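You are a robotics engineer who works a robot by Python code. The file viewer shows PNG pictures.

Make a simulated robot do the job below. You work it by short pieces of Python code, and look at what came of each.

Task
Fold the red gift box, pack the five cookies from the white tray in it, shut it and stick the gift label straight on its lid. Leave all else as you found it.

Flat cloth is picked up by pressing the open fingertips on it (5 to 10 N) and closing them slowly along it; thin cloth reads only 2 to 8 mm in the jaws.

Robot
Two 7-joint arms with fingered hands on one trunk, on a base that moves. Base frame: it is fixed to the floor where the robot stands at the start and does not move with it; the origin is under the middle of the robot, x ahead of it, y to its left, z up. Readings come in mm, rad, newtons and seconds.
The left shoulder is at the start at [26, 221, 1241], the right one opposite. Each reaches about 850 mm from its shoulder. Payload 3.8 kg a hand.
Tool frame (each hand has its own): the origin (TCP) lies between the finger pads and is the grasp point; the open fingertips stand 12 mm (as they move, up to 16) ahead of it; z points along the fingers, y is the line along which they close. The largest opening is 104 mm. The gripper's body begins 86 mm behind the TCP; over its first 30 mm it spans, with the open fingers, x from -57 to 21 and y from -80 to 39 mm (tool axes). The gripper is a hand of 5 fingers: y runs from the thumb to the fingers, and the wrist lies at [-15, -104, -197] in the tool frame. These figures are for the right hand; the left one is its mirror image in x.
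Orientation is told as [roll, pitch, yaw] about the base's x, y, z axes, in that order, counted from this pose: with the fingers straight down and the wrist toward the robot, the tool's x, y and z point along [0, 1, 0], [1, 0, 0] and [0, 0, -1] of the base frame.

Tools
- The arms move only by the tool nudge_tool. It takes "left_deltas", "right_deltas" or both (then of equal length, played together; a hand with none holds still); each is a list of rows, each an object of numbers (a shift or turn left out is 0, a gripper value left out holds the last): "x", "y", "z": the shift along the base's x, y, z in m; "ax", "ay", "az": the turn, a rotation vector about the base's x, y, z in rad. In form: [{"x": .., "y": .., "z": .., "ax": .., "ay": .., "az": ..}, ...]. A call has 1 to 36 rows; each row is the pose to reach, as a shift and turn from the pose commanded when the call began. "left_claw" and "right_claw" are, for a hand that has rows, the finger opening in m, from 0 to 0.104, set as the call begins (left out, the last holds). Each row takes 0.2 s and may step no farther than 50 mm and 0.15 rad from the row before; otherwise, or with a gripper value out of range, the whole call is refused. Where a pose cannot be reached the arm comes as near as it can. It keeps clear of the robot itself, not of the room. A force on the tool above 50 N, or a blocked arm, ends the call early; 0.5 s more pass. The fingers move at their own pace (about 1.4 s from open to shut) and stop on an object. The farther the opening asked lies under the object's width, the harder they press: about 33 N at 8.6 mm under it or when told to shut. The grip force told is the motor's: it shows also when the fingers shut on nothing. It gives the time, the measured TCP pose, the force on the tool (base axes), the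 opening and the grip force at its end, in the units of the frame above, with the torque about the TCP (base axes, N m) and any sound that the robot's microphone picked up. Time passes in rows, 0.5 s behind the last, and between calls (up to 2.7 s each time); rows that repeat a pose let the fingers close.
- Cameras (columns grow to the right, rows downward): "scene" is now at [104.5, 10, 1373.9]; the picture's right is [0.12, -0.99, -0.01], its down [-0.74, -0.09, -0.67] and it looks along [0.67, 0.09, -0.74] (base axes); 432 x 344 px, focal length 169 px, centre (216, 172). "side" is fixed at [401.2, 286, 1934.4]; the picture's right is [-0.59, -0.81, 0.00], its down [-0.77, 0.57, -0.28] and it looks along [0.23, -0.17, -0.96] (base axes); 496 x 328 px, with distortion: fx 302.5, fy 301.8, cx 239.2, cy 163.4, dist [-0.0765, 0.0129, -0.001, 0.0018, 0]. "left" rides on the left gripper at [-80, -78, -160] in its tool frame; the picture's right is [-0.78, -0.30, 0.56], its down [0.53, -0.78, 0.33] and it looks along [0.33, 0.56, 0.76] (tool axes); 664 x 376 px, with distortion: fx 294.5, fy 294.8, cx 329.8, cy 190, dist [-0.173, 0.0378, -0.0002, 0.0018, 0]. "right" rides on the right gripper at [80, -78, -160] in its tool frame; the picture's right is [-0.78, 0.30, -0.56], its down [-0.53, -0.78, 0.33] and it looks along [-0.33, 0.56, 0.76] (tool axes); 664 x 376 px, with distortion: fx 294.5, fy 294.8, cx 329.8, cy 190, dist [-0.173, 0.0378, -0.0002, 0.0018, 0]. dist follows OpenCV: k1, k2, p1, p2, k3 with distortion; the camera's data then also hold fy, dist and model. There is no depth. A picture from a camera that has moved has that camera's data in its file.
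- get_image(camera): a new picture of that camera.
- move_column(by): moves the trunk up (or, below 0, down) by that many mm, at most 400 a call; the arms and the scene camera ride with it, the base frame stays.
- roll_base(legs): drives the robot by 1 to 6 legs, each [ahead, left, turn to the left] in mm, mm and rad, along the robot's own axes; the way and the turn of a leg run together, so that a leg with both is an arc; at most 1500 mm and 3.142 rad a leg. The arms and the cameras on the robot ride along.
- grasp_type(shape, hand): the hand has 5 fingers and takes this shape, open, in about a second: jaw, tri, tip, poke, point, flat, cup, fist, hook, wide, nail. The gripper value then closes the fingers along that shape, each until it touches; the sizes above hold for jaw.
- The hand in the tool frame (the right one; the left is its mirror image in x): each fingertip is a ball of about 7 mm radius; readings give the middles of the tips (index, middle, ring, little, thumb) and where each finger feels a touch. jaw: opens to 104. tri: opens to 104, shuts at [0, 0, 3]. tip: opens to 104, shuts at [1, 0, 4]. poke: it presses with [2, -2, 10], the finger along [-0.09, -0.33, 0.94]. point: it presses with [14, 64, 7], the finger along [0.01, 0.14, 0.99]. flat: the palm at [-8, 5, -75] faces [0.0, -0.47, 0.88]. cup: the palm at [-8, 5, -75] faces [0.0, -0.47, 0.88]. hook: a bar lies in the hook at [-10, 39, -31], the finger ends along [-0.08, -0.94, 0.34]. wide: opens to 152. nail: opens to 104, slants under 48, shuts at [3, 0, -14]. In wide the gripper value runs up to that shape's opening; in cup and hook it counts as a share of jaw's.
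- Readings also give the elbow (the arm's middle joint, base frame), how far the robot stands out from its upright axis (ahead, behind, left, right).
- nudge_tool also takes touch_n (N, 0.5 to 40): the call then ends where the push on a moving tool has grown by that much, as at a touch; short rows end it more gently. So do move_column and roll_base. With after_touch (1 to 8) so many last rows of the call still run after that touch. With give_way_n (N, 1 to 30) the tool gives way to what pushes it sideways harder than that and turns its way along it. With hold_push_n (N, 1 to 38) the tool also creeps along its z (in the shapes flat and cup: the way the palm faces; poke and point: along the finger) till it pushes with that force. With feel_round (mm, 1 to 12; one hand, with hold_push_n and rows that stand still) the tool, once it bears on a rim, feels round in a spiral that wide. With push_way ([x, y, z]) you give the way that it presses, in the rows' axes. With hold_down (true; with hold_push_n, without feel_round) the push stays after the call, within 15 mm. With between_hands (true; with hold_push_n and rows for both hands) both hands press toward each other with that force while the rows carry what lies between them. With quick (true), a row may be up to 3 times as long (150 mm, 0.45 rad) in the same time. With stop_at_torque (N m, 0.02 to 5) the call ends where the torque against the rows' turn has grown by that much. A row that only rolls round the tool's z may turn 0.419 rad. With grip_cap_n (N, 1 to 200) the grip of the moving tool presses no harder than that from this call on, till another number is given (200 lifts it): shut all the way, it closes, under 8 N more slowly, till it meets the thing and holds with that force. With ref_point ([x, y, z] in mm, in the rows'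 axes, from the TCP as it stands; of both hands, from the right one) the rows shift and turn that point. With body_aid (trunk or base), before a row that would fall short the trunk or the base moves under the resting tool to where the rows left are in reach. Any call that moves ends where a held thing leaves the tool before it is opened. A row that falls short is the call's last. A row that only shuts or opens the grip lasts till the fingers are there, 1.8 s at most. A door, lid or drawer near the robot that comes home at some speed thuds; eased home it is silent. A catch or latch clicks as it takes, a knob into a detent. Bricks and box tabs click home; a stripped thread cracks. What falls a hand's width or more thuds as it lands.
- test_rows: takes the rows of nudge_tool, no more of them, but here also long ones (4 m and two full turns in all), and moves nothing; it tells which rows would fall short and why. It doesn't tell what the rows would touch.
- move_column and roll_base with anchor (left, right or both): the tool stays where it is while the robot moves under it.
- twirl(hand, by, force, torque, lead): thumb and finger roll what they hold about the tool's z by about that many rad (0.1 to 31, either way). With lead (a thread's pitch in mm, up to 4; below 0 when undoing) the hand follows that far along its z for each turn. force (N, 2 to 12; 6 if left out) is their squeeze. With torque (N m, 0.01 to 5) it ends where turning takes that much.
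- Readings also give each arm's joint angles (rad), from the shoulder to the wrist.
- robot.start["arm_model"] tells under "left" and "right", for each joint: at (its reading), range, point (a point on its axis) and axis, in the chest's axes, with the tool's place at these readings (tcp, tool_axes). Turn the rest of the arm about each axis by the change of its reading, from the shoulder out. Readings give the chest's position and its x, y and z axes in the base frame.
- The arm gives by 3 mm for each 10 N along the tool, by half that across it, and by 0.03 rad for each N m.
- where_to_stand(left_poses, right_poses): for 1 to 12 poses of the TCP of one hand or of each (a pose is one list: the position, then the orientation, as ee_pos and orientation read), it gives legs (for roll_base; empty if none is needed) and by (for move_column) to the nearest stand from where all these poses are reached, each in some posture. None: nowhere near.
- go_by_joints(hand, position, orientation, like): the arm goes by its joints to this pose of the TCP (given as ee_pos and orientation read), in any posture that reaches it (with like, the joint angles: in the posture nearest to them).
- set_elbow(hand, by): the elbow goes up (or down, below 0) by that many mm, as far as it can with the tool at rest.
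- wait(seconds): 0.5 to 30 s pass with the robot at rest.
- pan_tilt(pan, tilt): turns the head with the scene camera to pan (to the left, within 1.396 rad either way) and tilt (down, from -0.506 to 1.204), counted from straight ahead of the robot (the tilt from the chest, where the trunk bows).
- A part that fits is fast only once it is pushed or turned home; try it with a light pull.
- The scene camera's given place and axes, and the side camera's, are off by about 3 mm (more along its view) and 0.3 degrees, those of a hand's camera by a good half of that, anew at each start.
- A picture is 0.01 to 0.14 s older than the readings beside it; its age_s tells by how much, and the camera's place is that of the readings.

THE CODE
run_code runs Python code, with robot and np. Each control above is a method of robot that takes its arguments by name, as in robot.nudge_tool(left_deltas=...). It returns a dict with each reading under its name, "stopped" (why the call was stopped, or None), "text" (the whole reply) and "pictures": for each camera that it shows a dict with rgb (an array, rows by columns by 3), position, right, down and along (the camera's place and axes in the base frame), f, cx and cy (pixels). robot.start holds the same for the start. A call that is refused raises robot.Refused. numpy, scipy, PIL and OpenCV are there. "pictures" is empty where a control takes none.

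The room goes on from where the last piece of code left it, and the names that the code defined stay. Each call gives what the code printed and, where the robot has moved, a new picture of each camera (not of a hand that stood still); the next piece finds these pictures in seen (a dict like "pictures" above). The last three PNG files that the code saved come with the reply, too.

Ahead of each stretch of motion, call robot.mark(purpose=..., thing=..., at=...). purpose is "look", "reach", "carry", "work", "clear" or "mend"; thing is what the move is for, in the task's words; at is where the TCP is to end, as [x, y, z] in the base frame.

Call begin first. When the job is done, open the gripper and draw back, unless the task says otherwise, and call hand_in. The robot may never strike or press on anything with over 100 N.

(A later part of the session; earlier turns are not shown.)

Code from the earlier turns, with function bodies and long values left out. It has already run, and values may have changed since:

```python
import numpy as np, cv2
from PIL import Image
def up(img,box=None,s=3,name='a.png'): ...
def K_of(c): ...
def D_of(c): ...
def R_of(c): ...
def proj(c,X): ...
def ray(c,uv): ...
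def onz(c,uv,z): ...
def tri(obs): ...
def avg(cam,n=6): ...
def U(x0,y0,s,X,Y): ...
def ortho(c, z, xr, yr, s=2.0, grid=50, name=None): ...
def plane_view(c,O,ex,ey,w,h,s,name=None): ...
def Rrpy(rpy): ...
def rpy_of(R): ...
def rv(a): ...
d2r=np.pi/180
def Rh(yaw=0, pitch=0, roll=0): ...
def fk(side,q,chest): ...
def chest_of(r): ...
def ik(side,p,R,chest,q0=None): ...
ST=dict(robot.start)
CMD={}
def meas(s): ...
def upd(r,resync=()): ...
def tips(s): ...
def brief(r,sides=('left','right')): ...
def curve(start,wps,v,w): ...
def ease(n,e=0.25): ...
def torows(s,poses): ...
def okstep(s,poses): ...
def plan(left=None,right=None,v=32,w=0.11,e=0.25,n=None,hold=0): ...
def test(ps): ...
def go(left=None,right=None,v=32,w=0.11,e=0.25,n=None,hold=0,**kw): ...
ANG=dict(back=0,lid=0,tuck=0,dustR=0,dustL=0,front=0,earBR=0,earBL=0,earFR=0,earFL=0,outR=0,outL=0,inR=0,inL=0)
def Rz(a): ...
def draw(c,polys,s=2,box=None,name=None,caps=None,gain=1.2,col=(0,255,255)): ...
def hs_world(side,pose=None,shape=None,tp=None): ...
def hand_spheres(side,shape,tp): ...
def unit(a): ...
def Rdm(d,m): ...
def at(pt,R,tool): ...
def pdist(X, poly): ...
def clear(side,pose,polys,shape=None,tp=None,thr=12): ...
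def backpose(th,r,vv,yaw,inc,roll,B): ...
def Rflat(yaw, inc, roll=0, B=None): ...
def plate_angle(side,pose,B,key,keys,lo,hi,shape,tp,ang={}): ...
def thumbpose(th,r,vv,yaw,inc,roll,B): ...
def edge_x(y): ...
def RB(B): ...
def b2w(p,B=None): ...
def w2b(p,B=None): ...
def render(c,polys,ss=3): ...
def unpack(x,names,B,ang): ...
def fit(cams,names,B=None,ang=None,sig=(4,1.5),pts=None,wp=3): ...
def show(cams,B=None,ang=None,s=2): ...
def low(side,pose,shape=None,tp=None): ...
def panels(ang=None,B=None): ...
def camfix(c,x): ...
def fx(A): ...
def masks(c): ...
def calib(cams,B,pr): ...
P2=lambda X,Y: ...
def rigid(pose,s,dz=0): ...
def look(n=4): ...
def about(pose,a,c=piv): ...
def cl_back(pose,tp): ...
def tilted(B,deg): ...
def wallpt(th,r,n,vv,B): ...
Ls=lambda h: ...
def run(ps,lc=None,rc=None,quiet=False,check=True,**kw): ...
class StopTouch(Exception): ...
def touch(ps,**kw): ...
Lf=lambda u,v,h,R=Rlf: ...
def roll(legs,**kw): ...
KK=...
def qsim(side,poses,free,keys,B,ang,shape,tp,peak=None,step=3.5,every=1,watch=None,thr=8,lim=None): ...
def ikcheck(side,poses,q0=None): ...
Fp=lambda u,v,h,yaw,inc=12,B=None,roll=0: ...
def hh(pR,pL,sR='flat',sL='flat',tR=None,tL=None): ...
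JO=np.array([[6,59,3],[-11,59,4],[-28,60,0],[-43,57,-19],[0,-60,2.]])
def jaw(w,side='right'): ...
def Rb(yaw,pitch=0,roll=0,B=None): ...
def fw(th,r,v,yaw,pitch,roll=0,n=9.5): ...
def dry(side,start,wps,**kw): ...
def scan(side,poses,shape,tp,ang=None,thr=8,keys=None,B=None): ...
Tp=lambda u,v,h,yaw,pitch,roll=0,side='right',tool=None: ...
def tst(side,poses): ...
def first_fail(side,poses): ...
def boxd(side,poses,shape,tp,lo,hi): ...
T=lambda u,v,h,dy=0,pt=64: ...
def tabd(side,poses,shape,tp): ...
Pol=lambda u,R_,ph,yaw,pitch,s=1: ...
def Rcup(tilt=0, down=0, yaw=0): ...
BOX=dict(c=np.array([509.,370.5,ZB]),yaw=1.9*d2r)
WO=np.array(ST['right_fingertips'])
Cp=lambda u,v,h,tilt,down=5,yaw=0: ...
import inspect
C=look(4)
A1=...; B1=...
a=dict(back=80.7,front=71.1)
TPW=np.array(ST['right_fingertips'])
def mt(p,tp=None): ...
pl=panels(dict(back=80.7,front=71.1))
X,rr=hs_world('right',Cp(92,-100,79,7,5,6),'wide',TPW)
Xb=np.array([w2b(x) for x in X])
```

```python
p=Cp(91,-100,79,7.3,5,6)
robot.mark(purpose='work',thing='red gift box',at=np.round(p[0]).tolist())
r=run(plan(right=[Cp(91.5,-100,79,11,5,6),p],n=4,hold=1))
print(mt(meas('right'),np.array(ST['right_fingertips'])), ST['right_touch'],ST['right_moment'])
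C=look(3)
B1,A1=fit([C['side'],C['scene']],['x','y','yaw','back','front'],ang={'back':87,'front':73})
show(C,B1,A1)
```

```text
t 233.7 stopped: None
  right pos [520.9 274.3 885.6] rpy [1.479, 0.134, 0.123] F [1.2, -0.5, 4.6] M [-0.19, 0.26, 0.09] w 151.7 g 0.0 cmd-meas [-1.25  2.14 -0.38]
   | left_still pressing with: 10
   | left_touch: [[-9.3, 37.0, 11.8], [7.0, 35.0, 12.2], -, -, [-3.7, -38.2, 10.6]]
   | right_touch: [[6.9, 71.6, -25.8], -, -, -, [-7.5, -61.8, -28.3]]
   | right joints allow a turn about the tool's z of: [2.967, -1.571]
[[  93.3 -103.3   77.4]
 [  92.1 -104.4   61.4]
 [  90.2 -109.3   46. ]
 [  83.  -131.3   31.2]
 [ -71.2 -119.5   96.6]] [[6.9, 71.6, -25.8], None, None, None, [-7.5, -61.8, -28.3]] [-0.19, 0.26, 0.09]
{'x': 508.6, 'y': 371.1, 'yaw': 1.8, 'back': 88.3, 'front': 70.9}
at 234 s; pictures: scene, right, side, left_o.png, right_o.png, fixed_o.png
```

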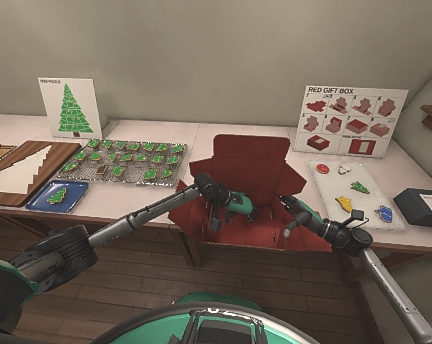

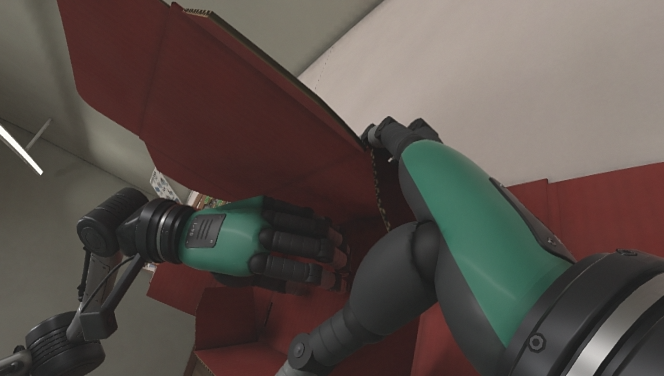

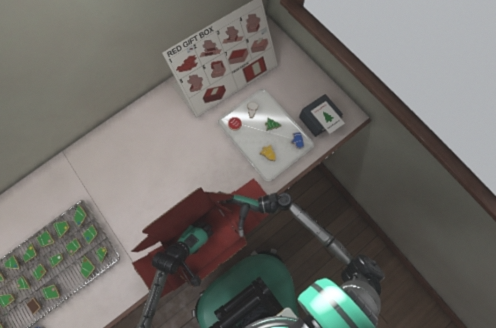

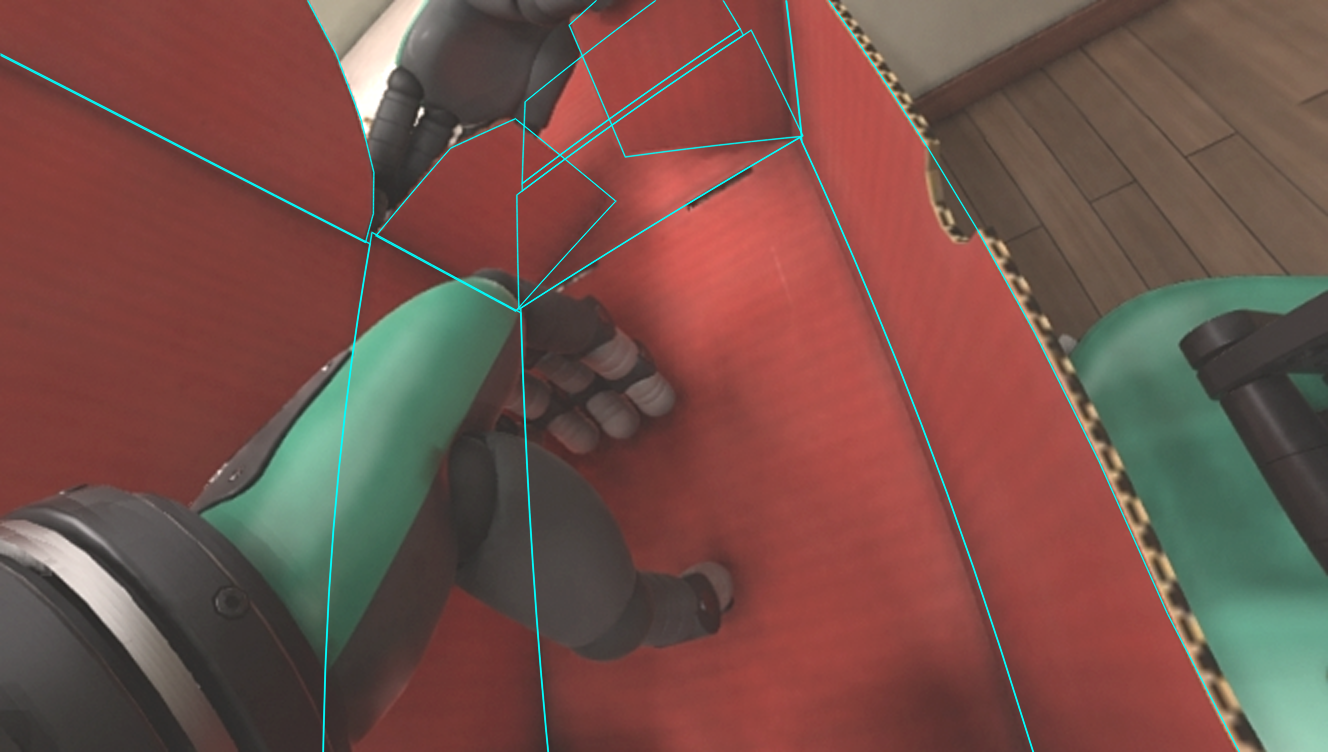

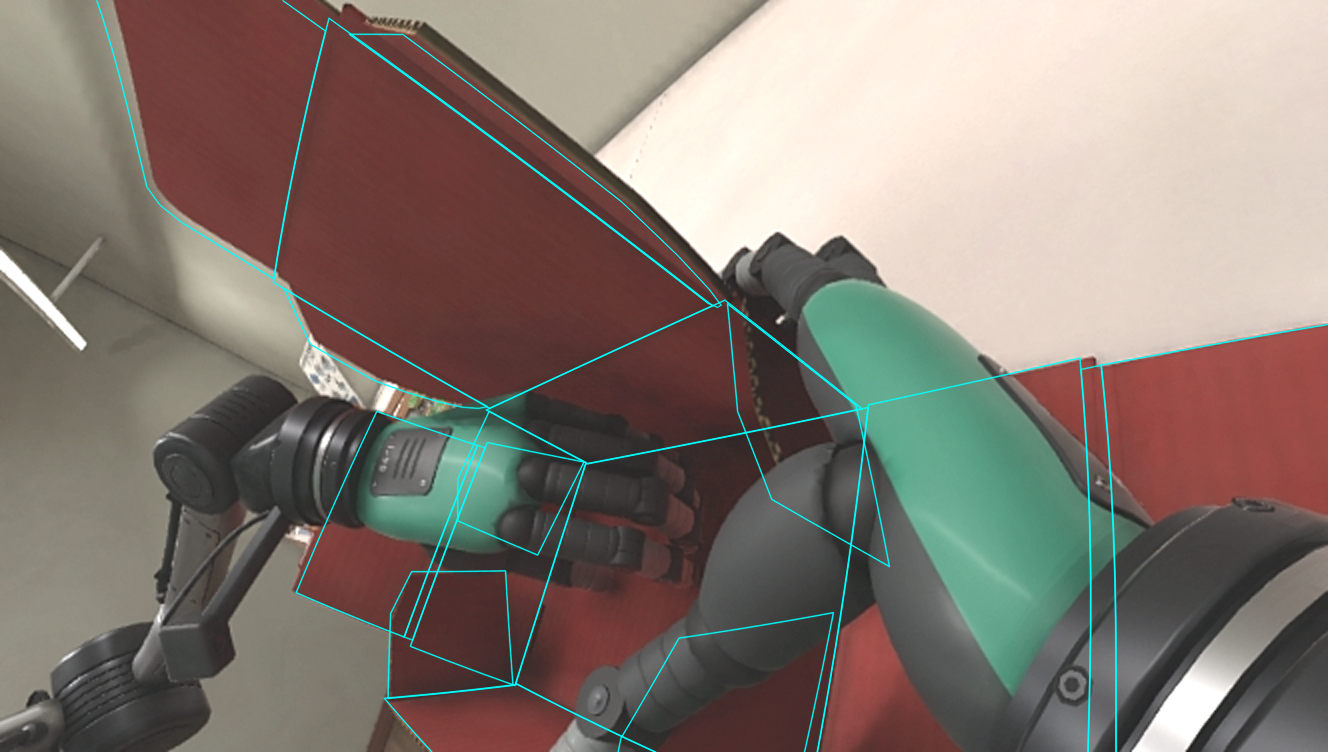

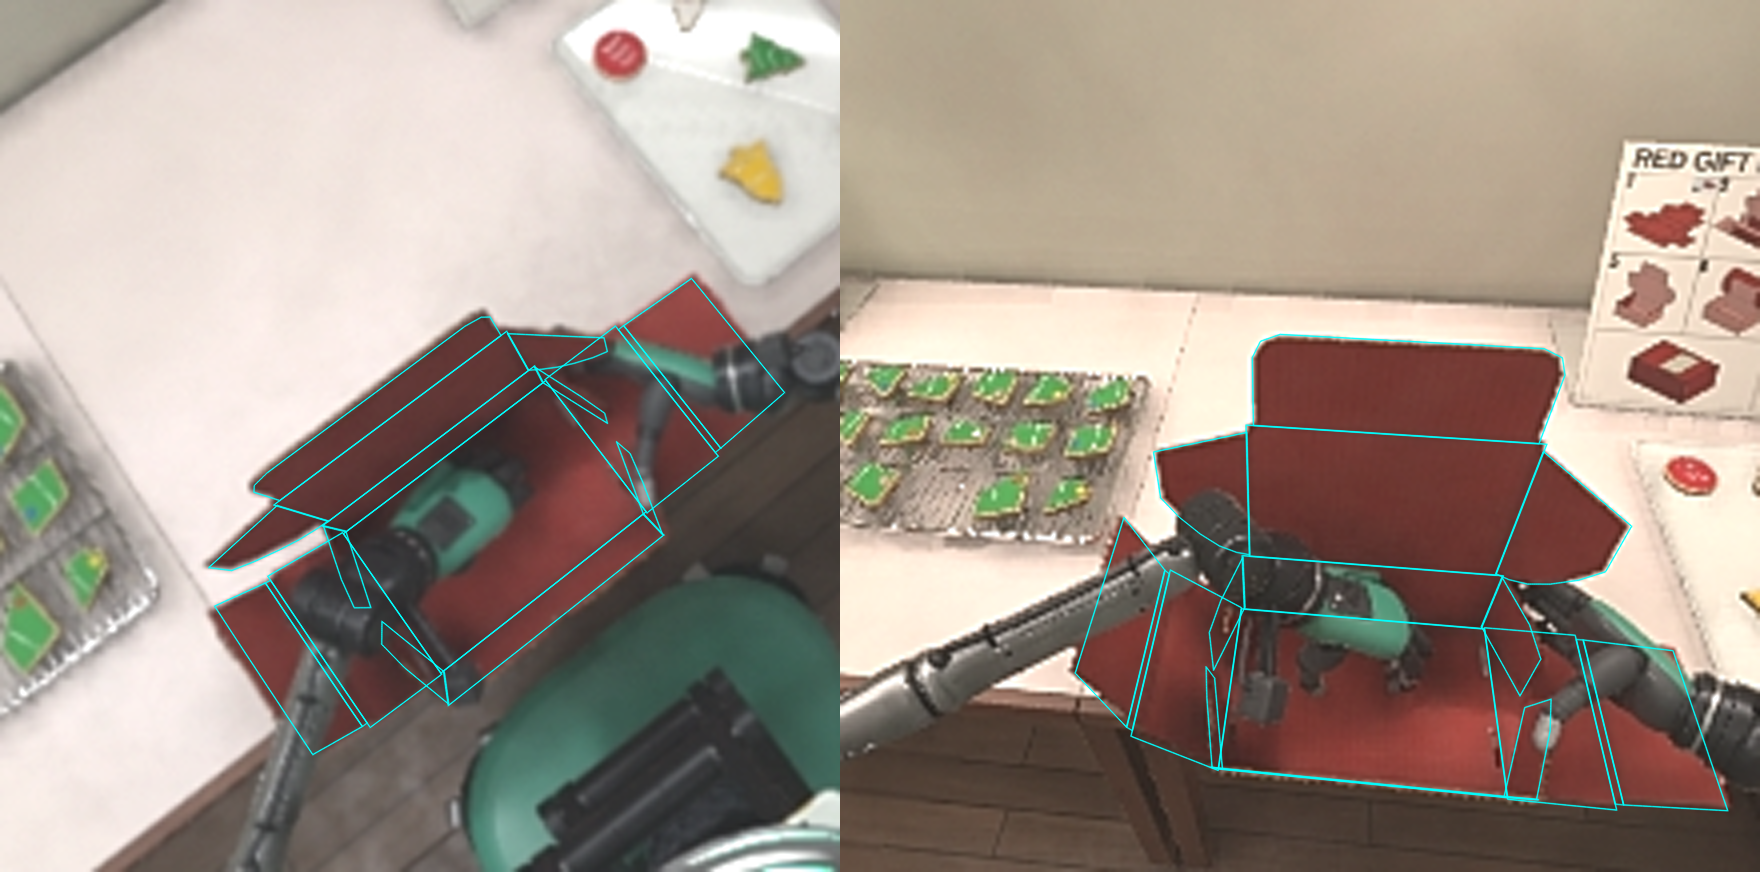

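```python
def tw(side):
    p,R=meas(side);return [None if t is None else np.round(w2b(p+R@np.array(t)),1).tolist() for t in ST[side+'_touch']]
print(tw('right'))
p=Cp(102,-100.5,79,5.3,5,6)
robot.mark(purpose='work',thing='red gift box',at=np.round(p[0]).tolist())
r=run(plan(right=[p],n=3))
print(mt(meas('right'),np.array(ST['right_fingertips'])), tw('right'))
C=look(2)
B1,A1=fit([C['side'],C['scene'],C['left']],['x','y','yaw','back','front'],ang={'back':80,'front':78})
show(C,B1,A1)
```

```text
[[84.2, -115.8, 81.9], None, None, None, [-48.9, -132.1, 85.7]]
t 234.8 stopped: None
  right pos [531.4 276.9 881.1] rpy [1.479, 0.094, 0.129] F [0.8, 0.3, -0.2] M [-0.06, -0.01, 0.02] w 151.7 g 0.1 cmd-meas [-0.8  -0.89  1.29]
   | left_still pressing with: 10
   | left_touch: [[-9.3, 37.3, 11.3], [6.9, 33.7, 12.3], -, -, [-4.1, -37.9, 11.1]]
   | right_touch: [-, -, -, -, [-12.2, -54.6, -49.9]]
   | right joints allow a turn about the tool's z of: [2.793, -1.396]
[[ 104.9  -99.9   77.9]
 [ 103.5 -101.5   60.1]
 [ 102.2 -106.4   44.7]
 [  95.7 -128.3   29.5]
 [ -60.  -118.5   82.5]] [None, None, None, None, [-29.2, -151.3, 75.4]]
{'x': 499.5, 'y': 373.9, 'yaw': 2.0, 'back': 77.3, 'front': 85.8}
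at 235 s; pictures: scene, right, side, left_o.png, right_o.png, fixed_o.png
```

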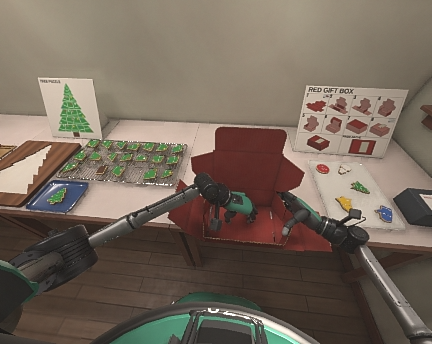

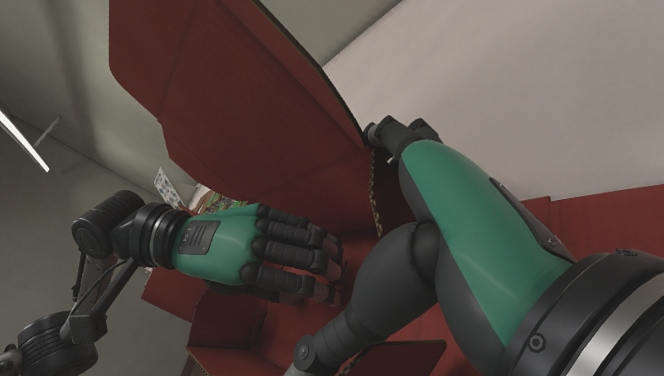

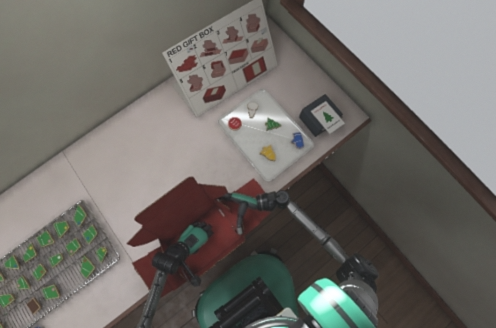

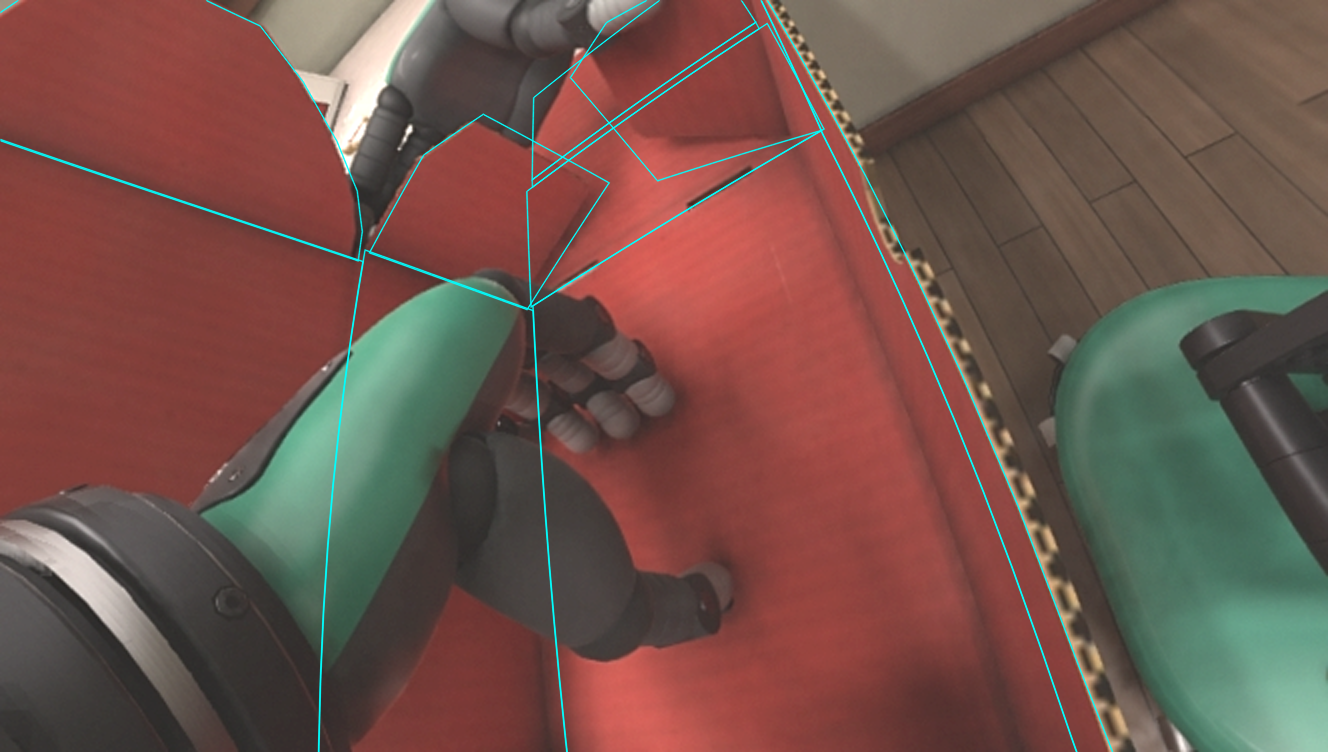

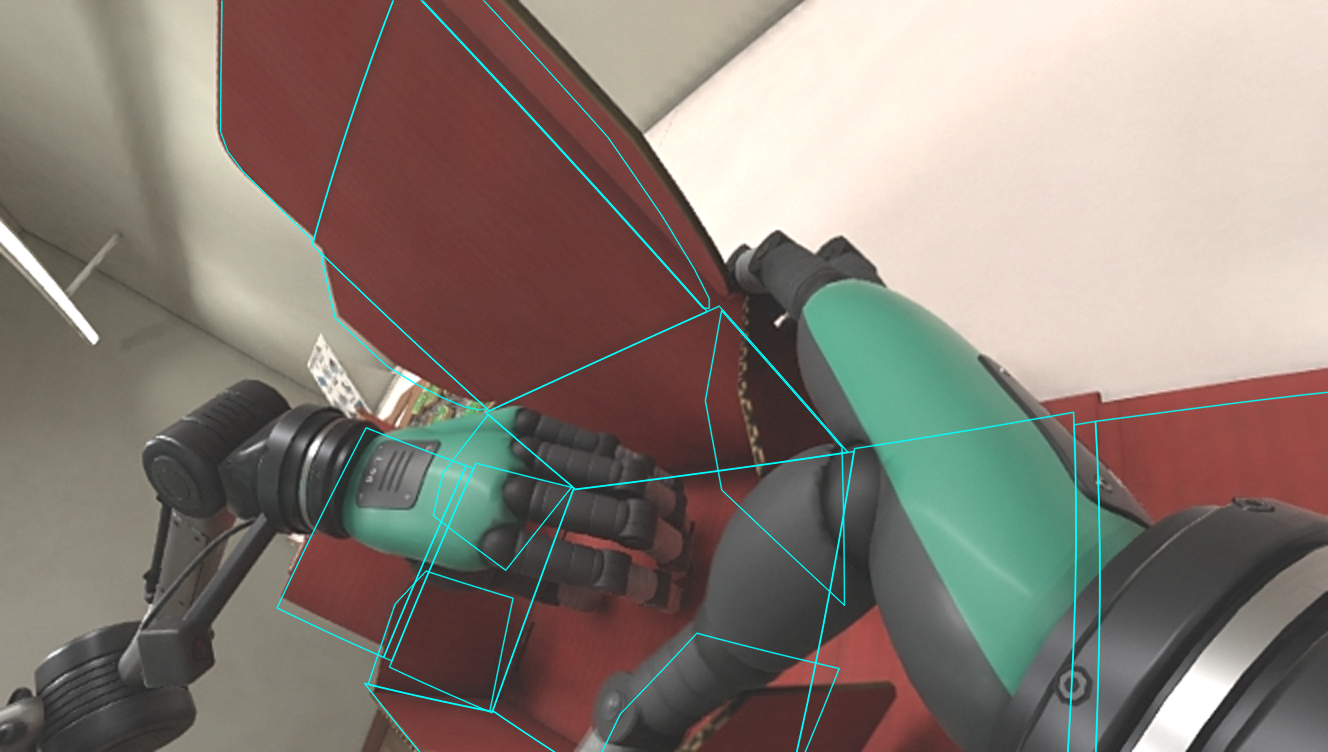

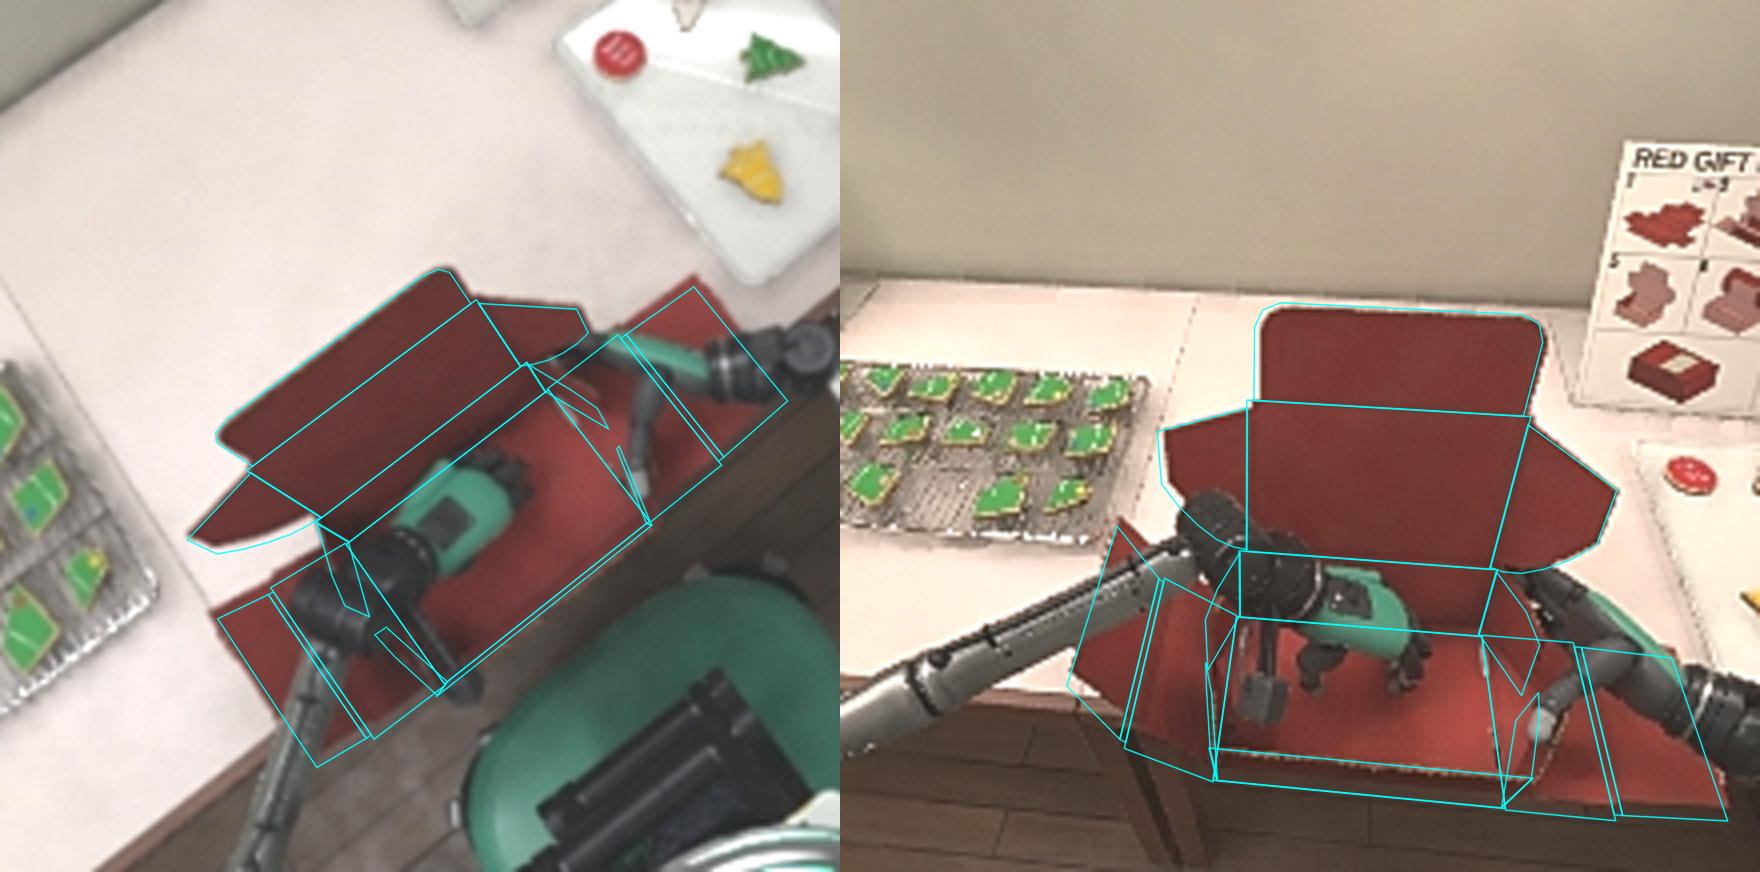

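```python
BOX['c']=np.array([508.4,371.3,803.3]);BOX['yaw']=1.75*d2r
B1,A1=fit([C['side'],C['scene'],C['left']],['back','front'],ang={'back':80,'front':79,'earFR':52})
for e in [45,50,55,60]:
    pl=panels({**A1,'earFR':e});print(e,clear('right',meas('right'),pl,'wide',np.array(ST['right_fingertips']),10), np.round([proj(C['right'],pl['earFR'][i])[0]*2 for i in (1,2,3)]).tolist(), np.round([proj(C['left'],pl['earFR'][i])[0]*2 for i in (0,1,2)]).tolist())
show(C,B1,{**A1,'earFR':52})
print(ST['right_fingertips'],ST['right_touch'],ST['right_ft_force'])
```

```text
{'back': 79.5, 'front': 79.6}
45 {'back': (-2.2, 7), 'earBR': (-1.8, 7), 'lid': (1.1, 8), 'dustR': (1.7, 8), 'earFR': (3.3, 63)} [[923.0, 722.0], [768.0, 734.0], [655.0, 798.0]] [[800.0, 136.0], [661.0, 113.0], [595.0, -3.0]]
50 {'back': (-2.2, 7), 'earBR': (-1.8, 7), 'lid': (1.1, 8), 'dustR': (1.7, 8), 'earFR': (-0.9, 63)} [[909.0, 704.0], [755.0, 708.0], [649.0, 780.0]] [[800.0, 136.0], [654.0, 123.0], [586.0, 7.0]]
55 {'back': (-2.2, 7), 'earBR': (-1.8, 7), 'lid': (1.1, 8), 'dustR': (1.7, 8), 'earFR': (-4.8, 65)} [[894.0, 687.0], [740.0, 685.0], [642.0, 763.0]] [[800.0, 136.0], [648.0, 133.0], [578.0, 18.0]]
60 {'back': (-2.2, 7), 'earBR': (-1.8, 7), 'lid': (1.1, 8), 'dustR': (1.7, 8), 'earFR': (-7.6, 66)} [[879.0, 672.0], [725.0, 665.0], [634.0, 748.0]] [[800.0, 136.0], [642.0, 144.0], [571.0, 29.0]]
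[[6.7, 83.1, -13.7], [-11.2, 83.2, -13.5], [-27.1, 82.9, -16.8], [-44.9, 75.7, -36.4], [-4.4, -82.6, -14.8]] [None, None, None, None, [-12.2, -54.6, -49.9]] [0.8, 0.3, -0.2]
at 235 s; pictures: left_o.png, right_o.png, fixed_o.png
```

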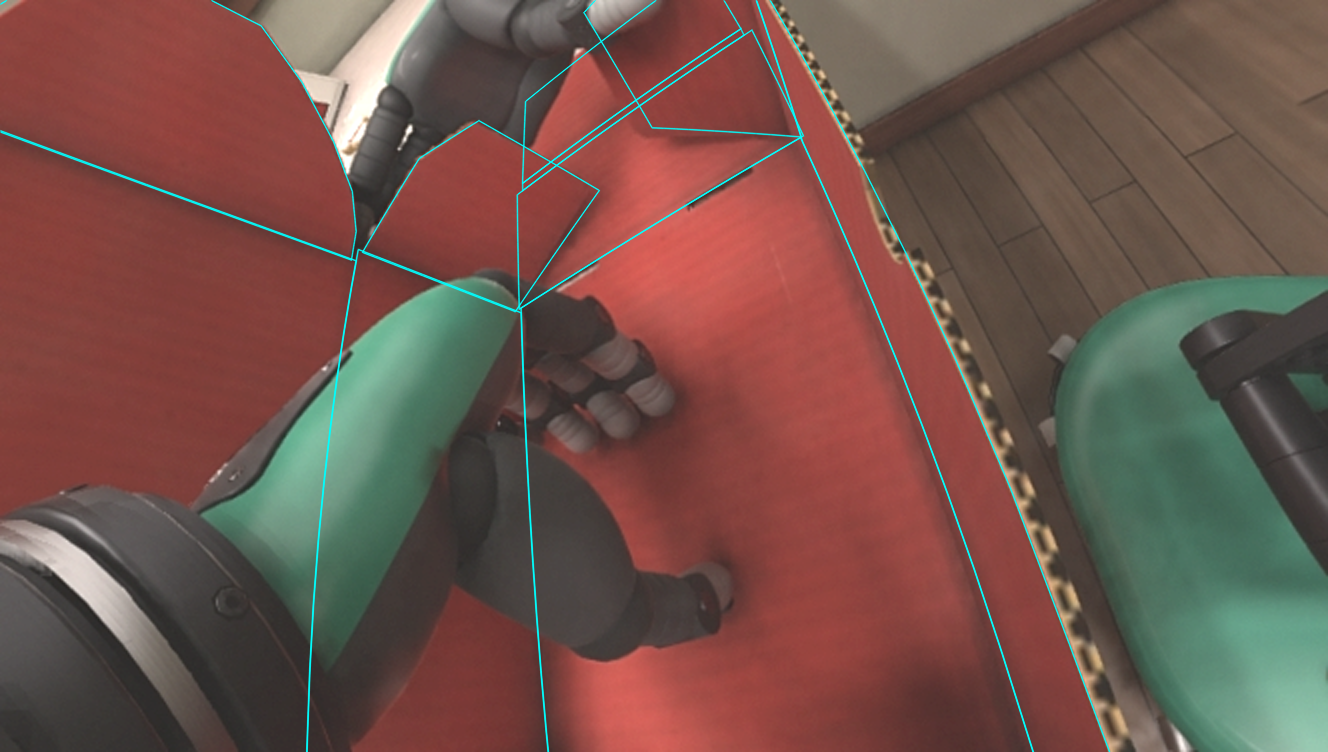

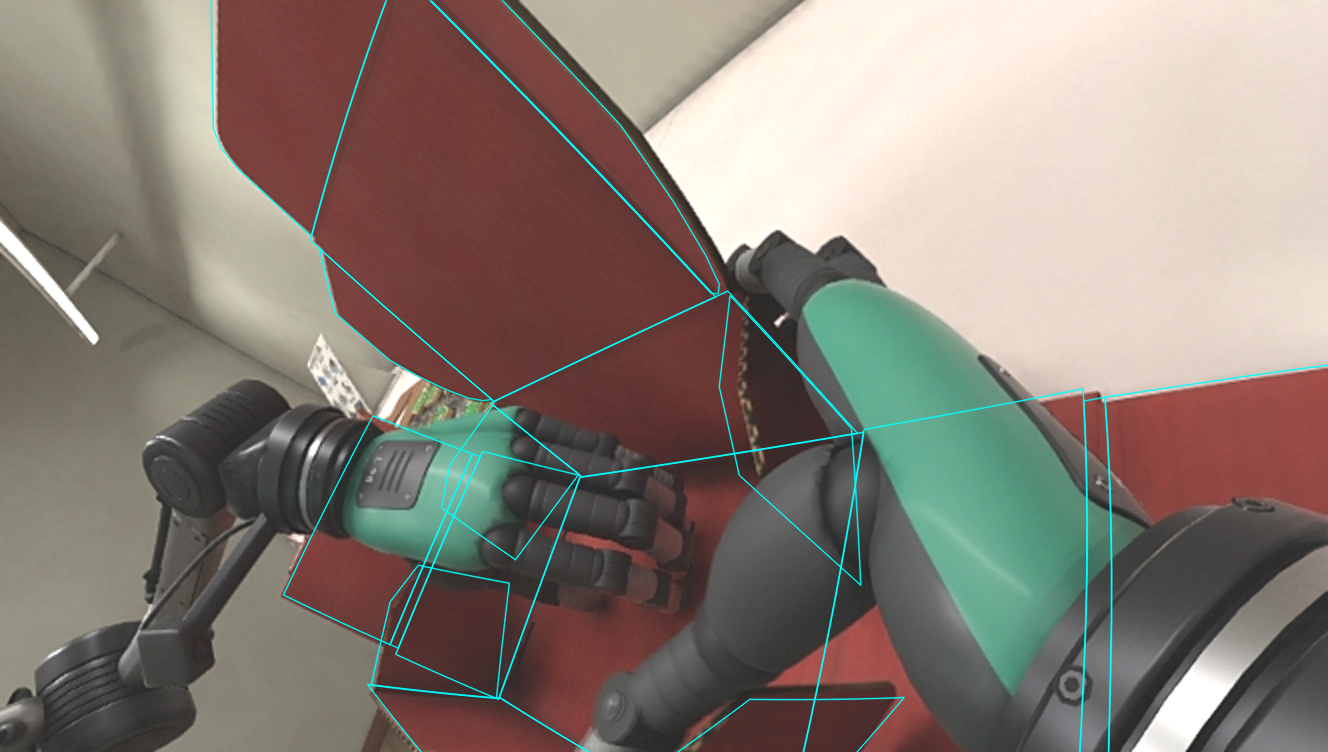

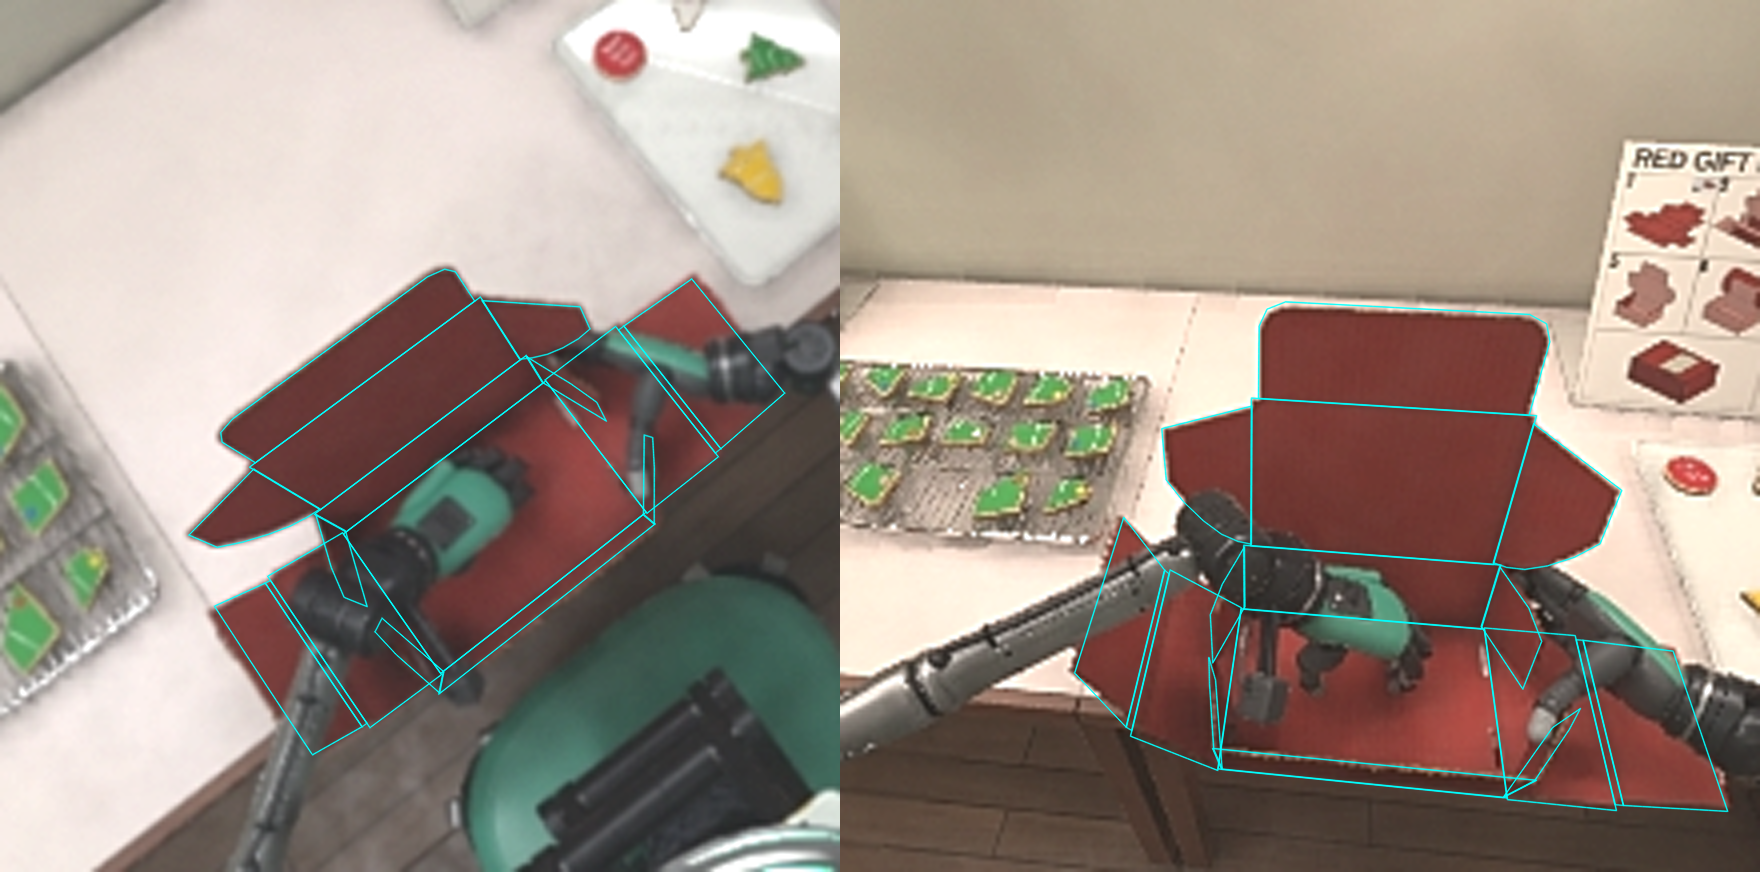

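```python
C=look(6)
p,R=meas('right')
def g(im,gain=1.8): return np.clip(im.astype(float)*gain,0,255).astype(np.uint8)
up(g(C['left']['rgb'],1.4),(180,0,420,110),6,'a.png')
up(g(C['right']['rgb'],2.2),(240,200,480,376),5,'b.png')
s1=cv2.resize(g(C['scene']['rgb'],1.6)[180:260,260:340],None,fx=10,fy=10,interpolation=cv2.INTER_CUBIC)
s2=cv2.resize(g(C['side']['rgb'],1.8)[175:255,205:285],None,fx=10,fy=10,interpolation=cv2.INTER_CUBIC)
Image.fromarray(np.concatenate([s1,s2],1)).save('c.png')
tp=np.array(ST['right_fingertips'])
for k in C: print(k,np.round(proj(C[k],p+R@tp[4]),1),np.round(proj(C[k],p+R@tp[0]),1))
print(ST['clock'])
```

```text
left [[322.8   1.1]] [[173.9 146.3]]
right [[294.1 382.9]] [[358.1 143. ]]
side [[238.4 232.3]] [[206.  198.5]]
scene [[283.1 233.4]] [[269.8 188.6]]
234.8
(obs)
at 235 s; pictures: a.png, b.png, c.png
```

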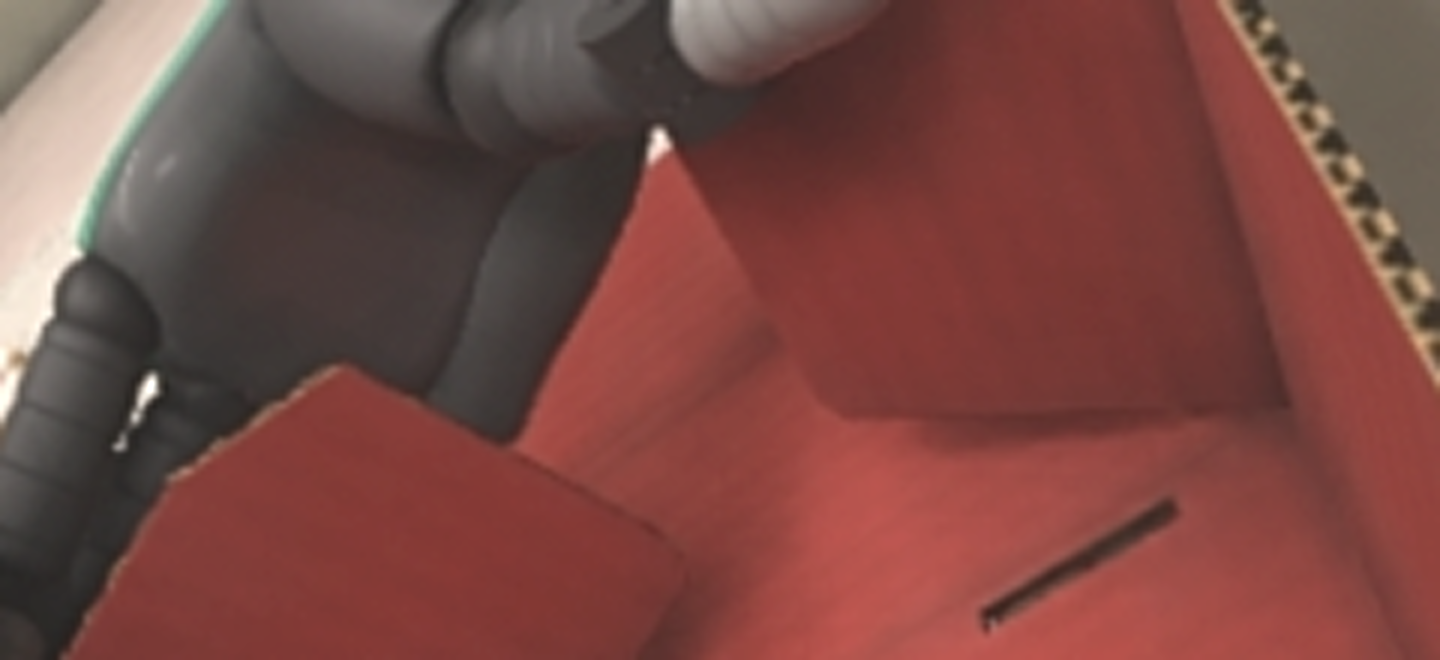

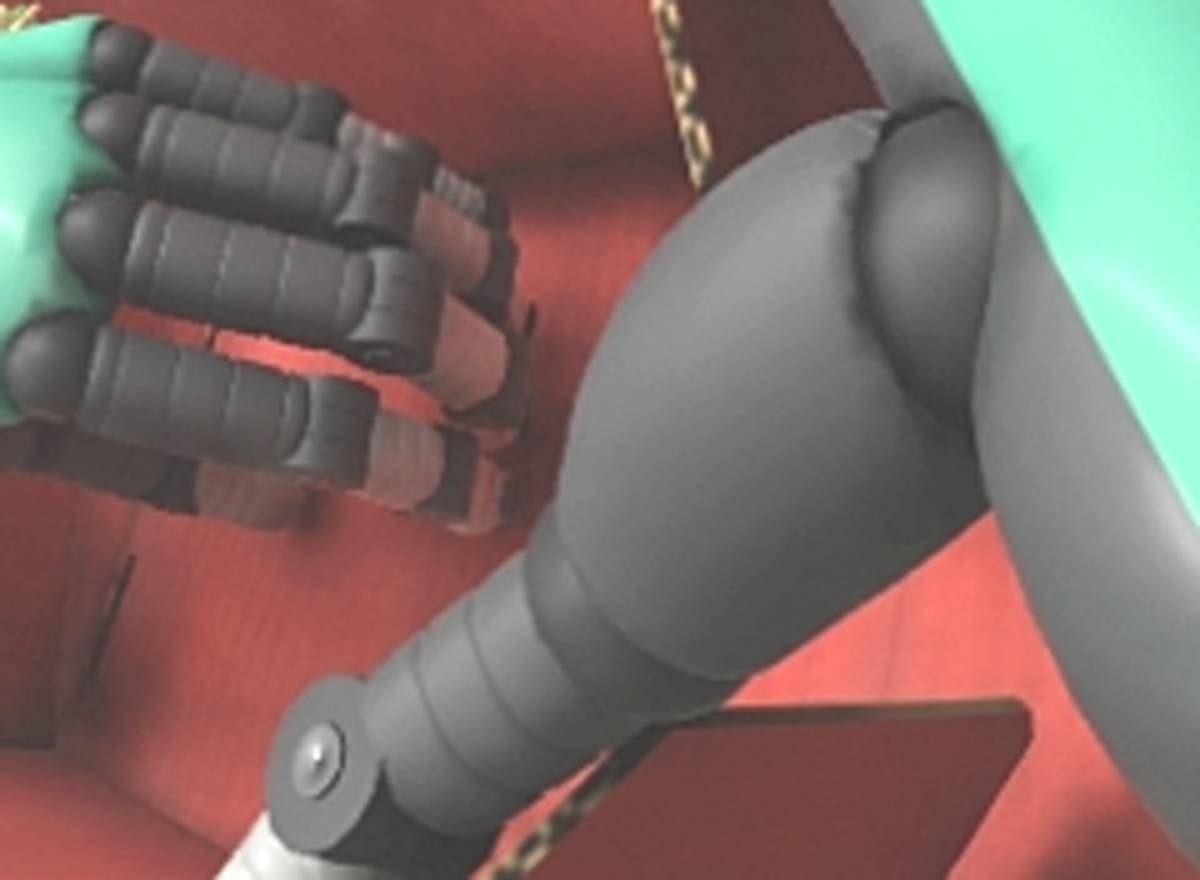

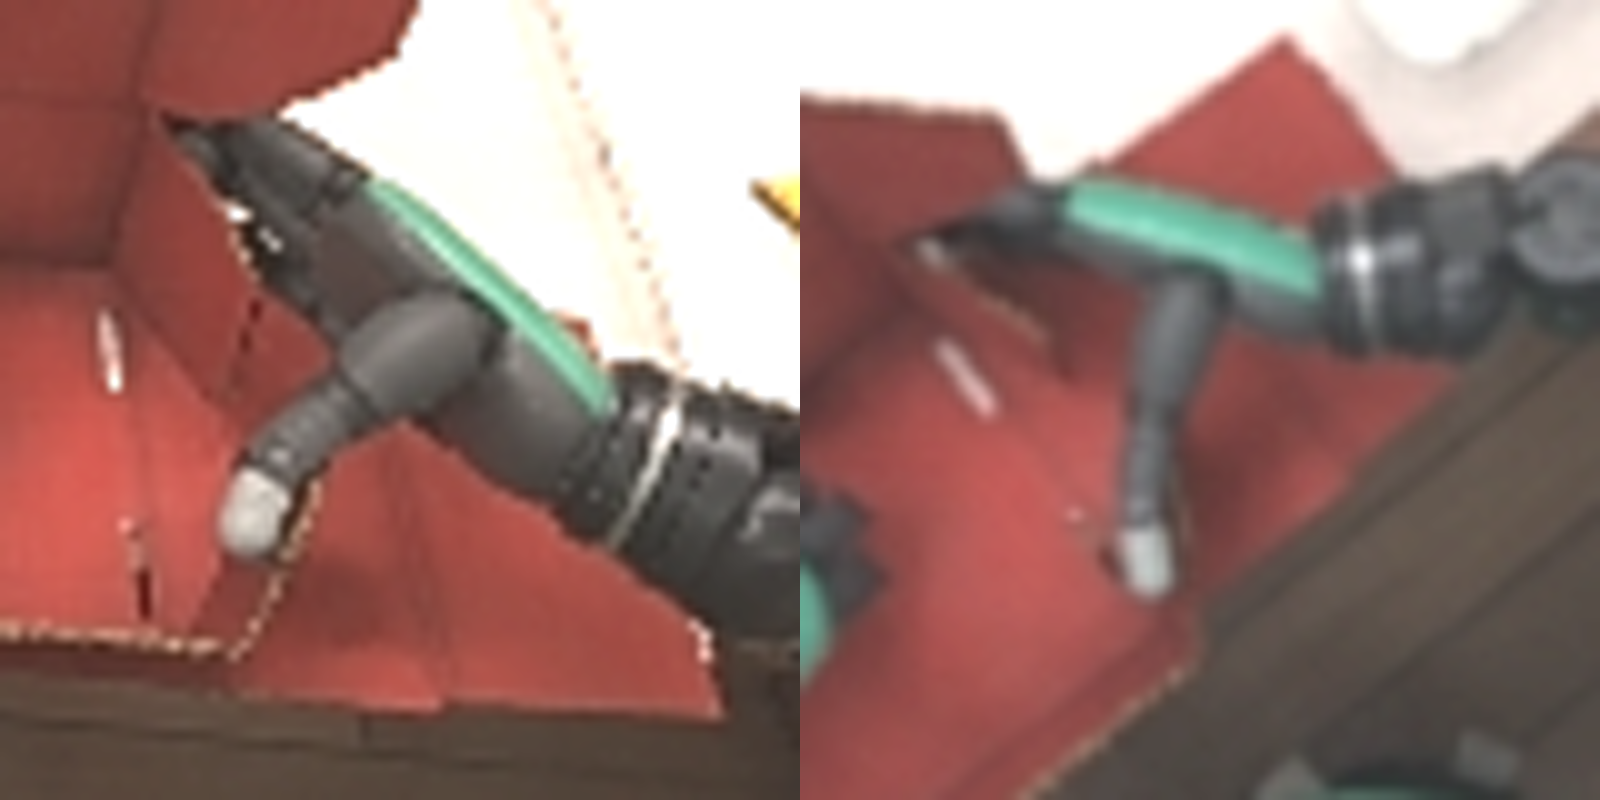

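```python
def intool(side,c,uv,x):
    p,R=meas(side);d=R.T@np.ravel(ray(c,uv));o=R.T@(np.array(c['position'])-p);return np.round(o+d*(x-o[0])/d[0],1)
print('IP wide',intool('right',C['right'],(303.6,352),8))
print('MCP wide',intool('right',C['right'],(240+630/5,200+630/5),-2))
Pp,rr=hand_spheres('right','jaw',JO)
for i in range(len(Pp)): 
    if i<9 or 55<i<71: print(i,np.round(Pp[i]),round(rr[i],1))
print(np.round([w2b(p) for p in panels(dict(back=88))['dustR']],0).tolist())
print(KK)
TP110=np.array(JO,float)*0.85+0.15*WO;print(TP110)
```

```text
IP wide [  8.  -68.3 -35.9]
MCP wide [ -2.  -51.8 -61.5]
0 [ 11.  22. -72.] 13.0
1 [ 10.  33. -62.] 12.0
2 [  9.  45. -52.] 11.0
3 [  8.  56. -42.] 10.0
4 [  8.  56. -42.] 10.0
5 [  8.  56. -33.] 9.5
6 [  8.  57. -24.] 9.0
7 [  7.  58. -15.] 8.5
8 [ 6. 58. -6.] 8.0
56 [-44.   0. -88.] 18.2
57 [-41. -10. -96.] 19.5
58 [ -37.  -21. -105.] 20.8
59 [ -34.  -32. -114.] 22.0
60 [  6. -28. -92.] 20.0
61 [  5. -36. -75.] 17.3
62 [  4. -44. -58.] 14.7
63 [  3. -52. -40.] 12.0
64 [  3. -52. -40.] 12.0
65 [  2. -53. -32.] 11.1
66 [  2. -55. -23.] 10.2
67 [  1. -57. -15.] 9.3
68 [  1. -58.  -6.] 8.4
69 [  0. -60.   2.] 7.5
70 [ -15.  -56. -133.] 33.0
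[[81.0, -107.0, 86.0], [74.0, -117.0, 88.0], [65.0, -129.0, 96.0], [57.0, -142.0, 110.0], [48.0, -156.0, 131.0], [41.0, -167.0, 153.0], [44.0, -167.0, 204.0], [88.0, -107.0, 228.0]]
{'back': 0.15, 'lid': 0.22, 'tuck': 0.2, 'dustR': 0.06, 'dustL': 0.06, 'front': 0.2, 'earBR': 0.035, 'earBL': 0.035, 'earFR': 0.035, 'earFL': 0.035, 'outR': 0.135, 'outL': 0.135, 'inR': 0.065, 'inL': 0.065}
[[  6.04  62.31   0.61]
 [-11.06  62.07   1.89]
 [-28.03  62.97  -2.04]
 [-43.27  59.32 -21.19]
 [  0.01 -63.42  -0.58]]
at 235 s; pictures: none, as the robot has not moved
```

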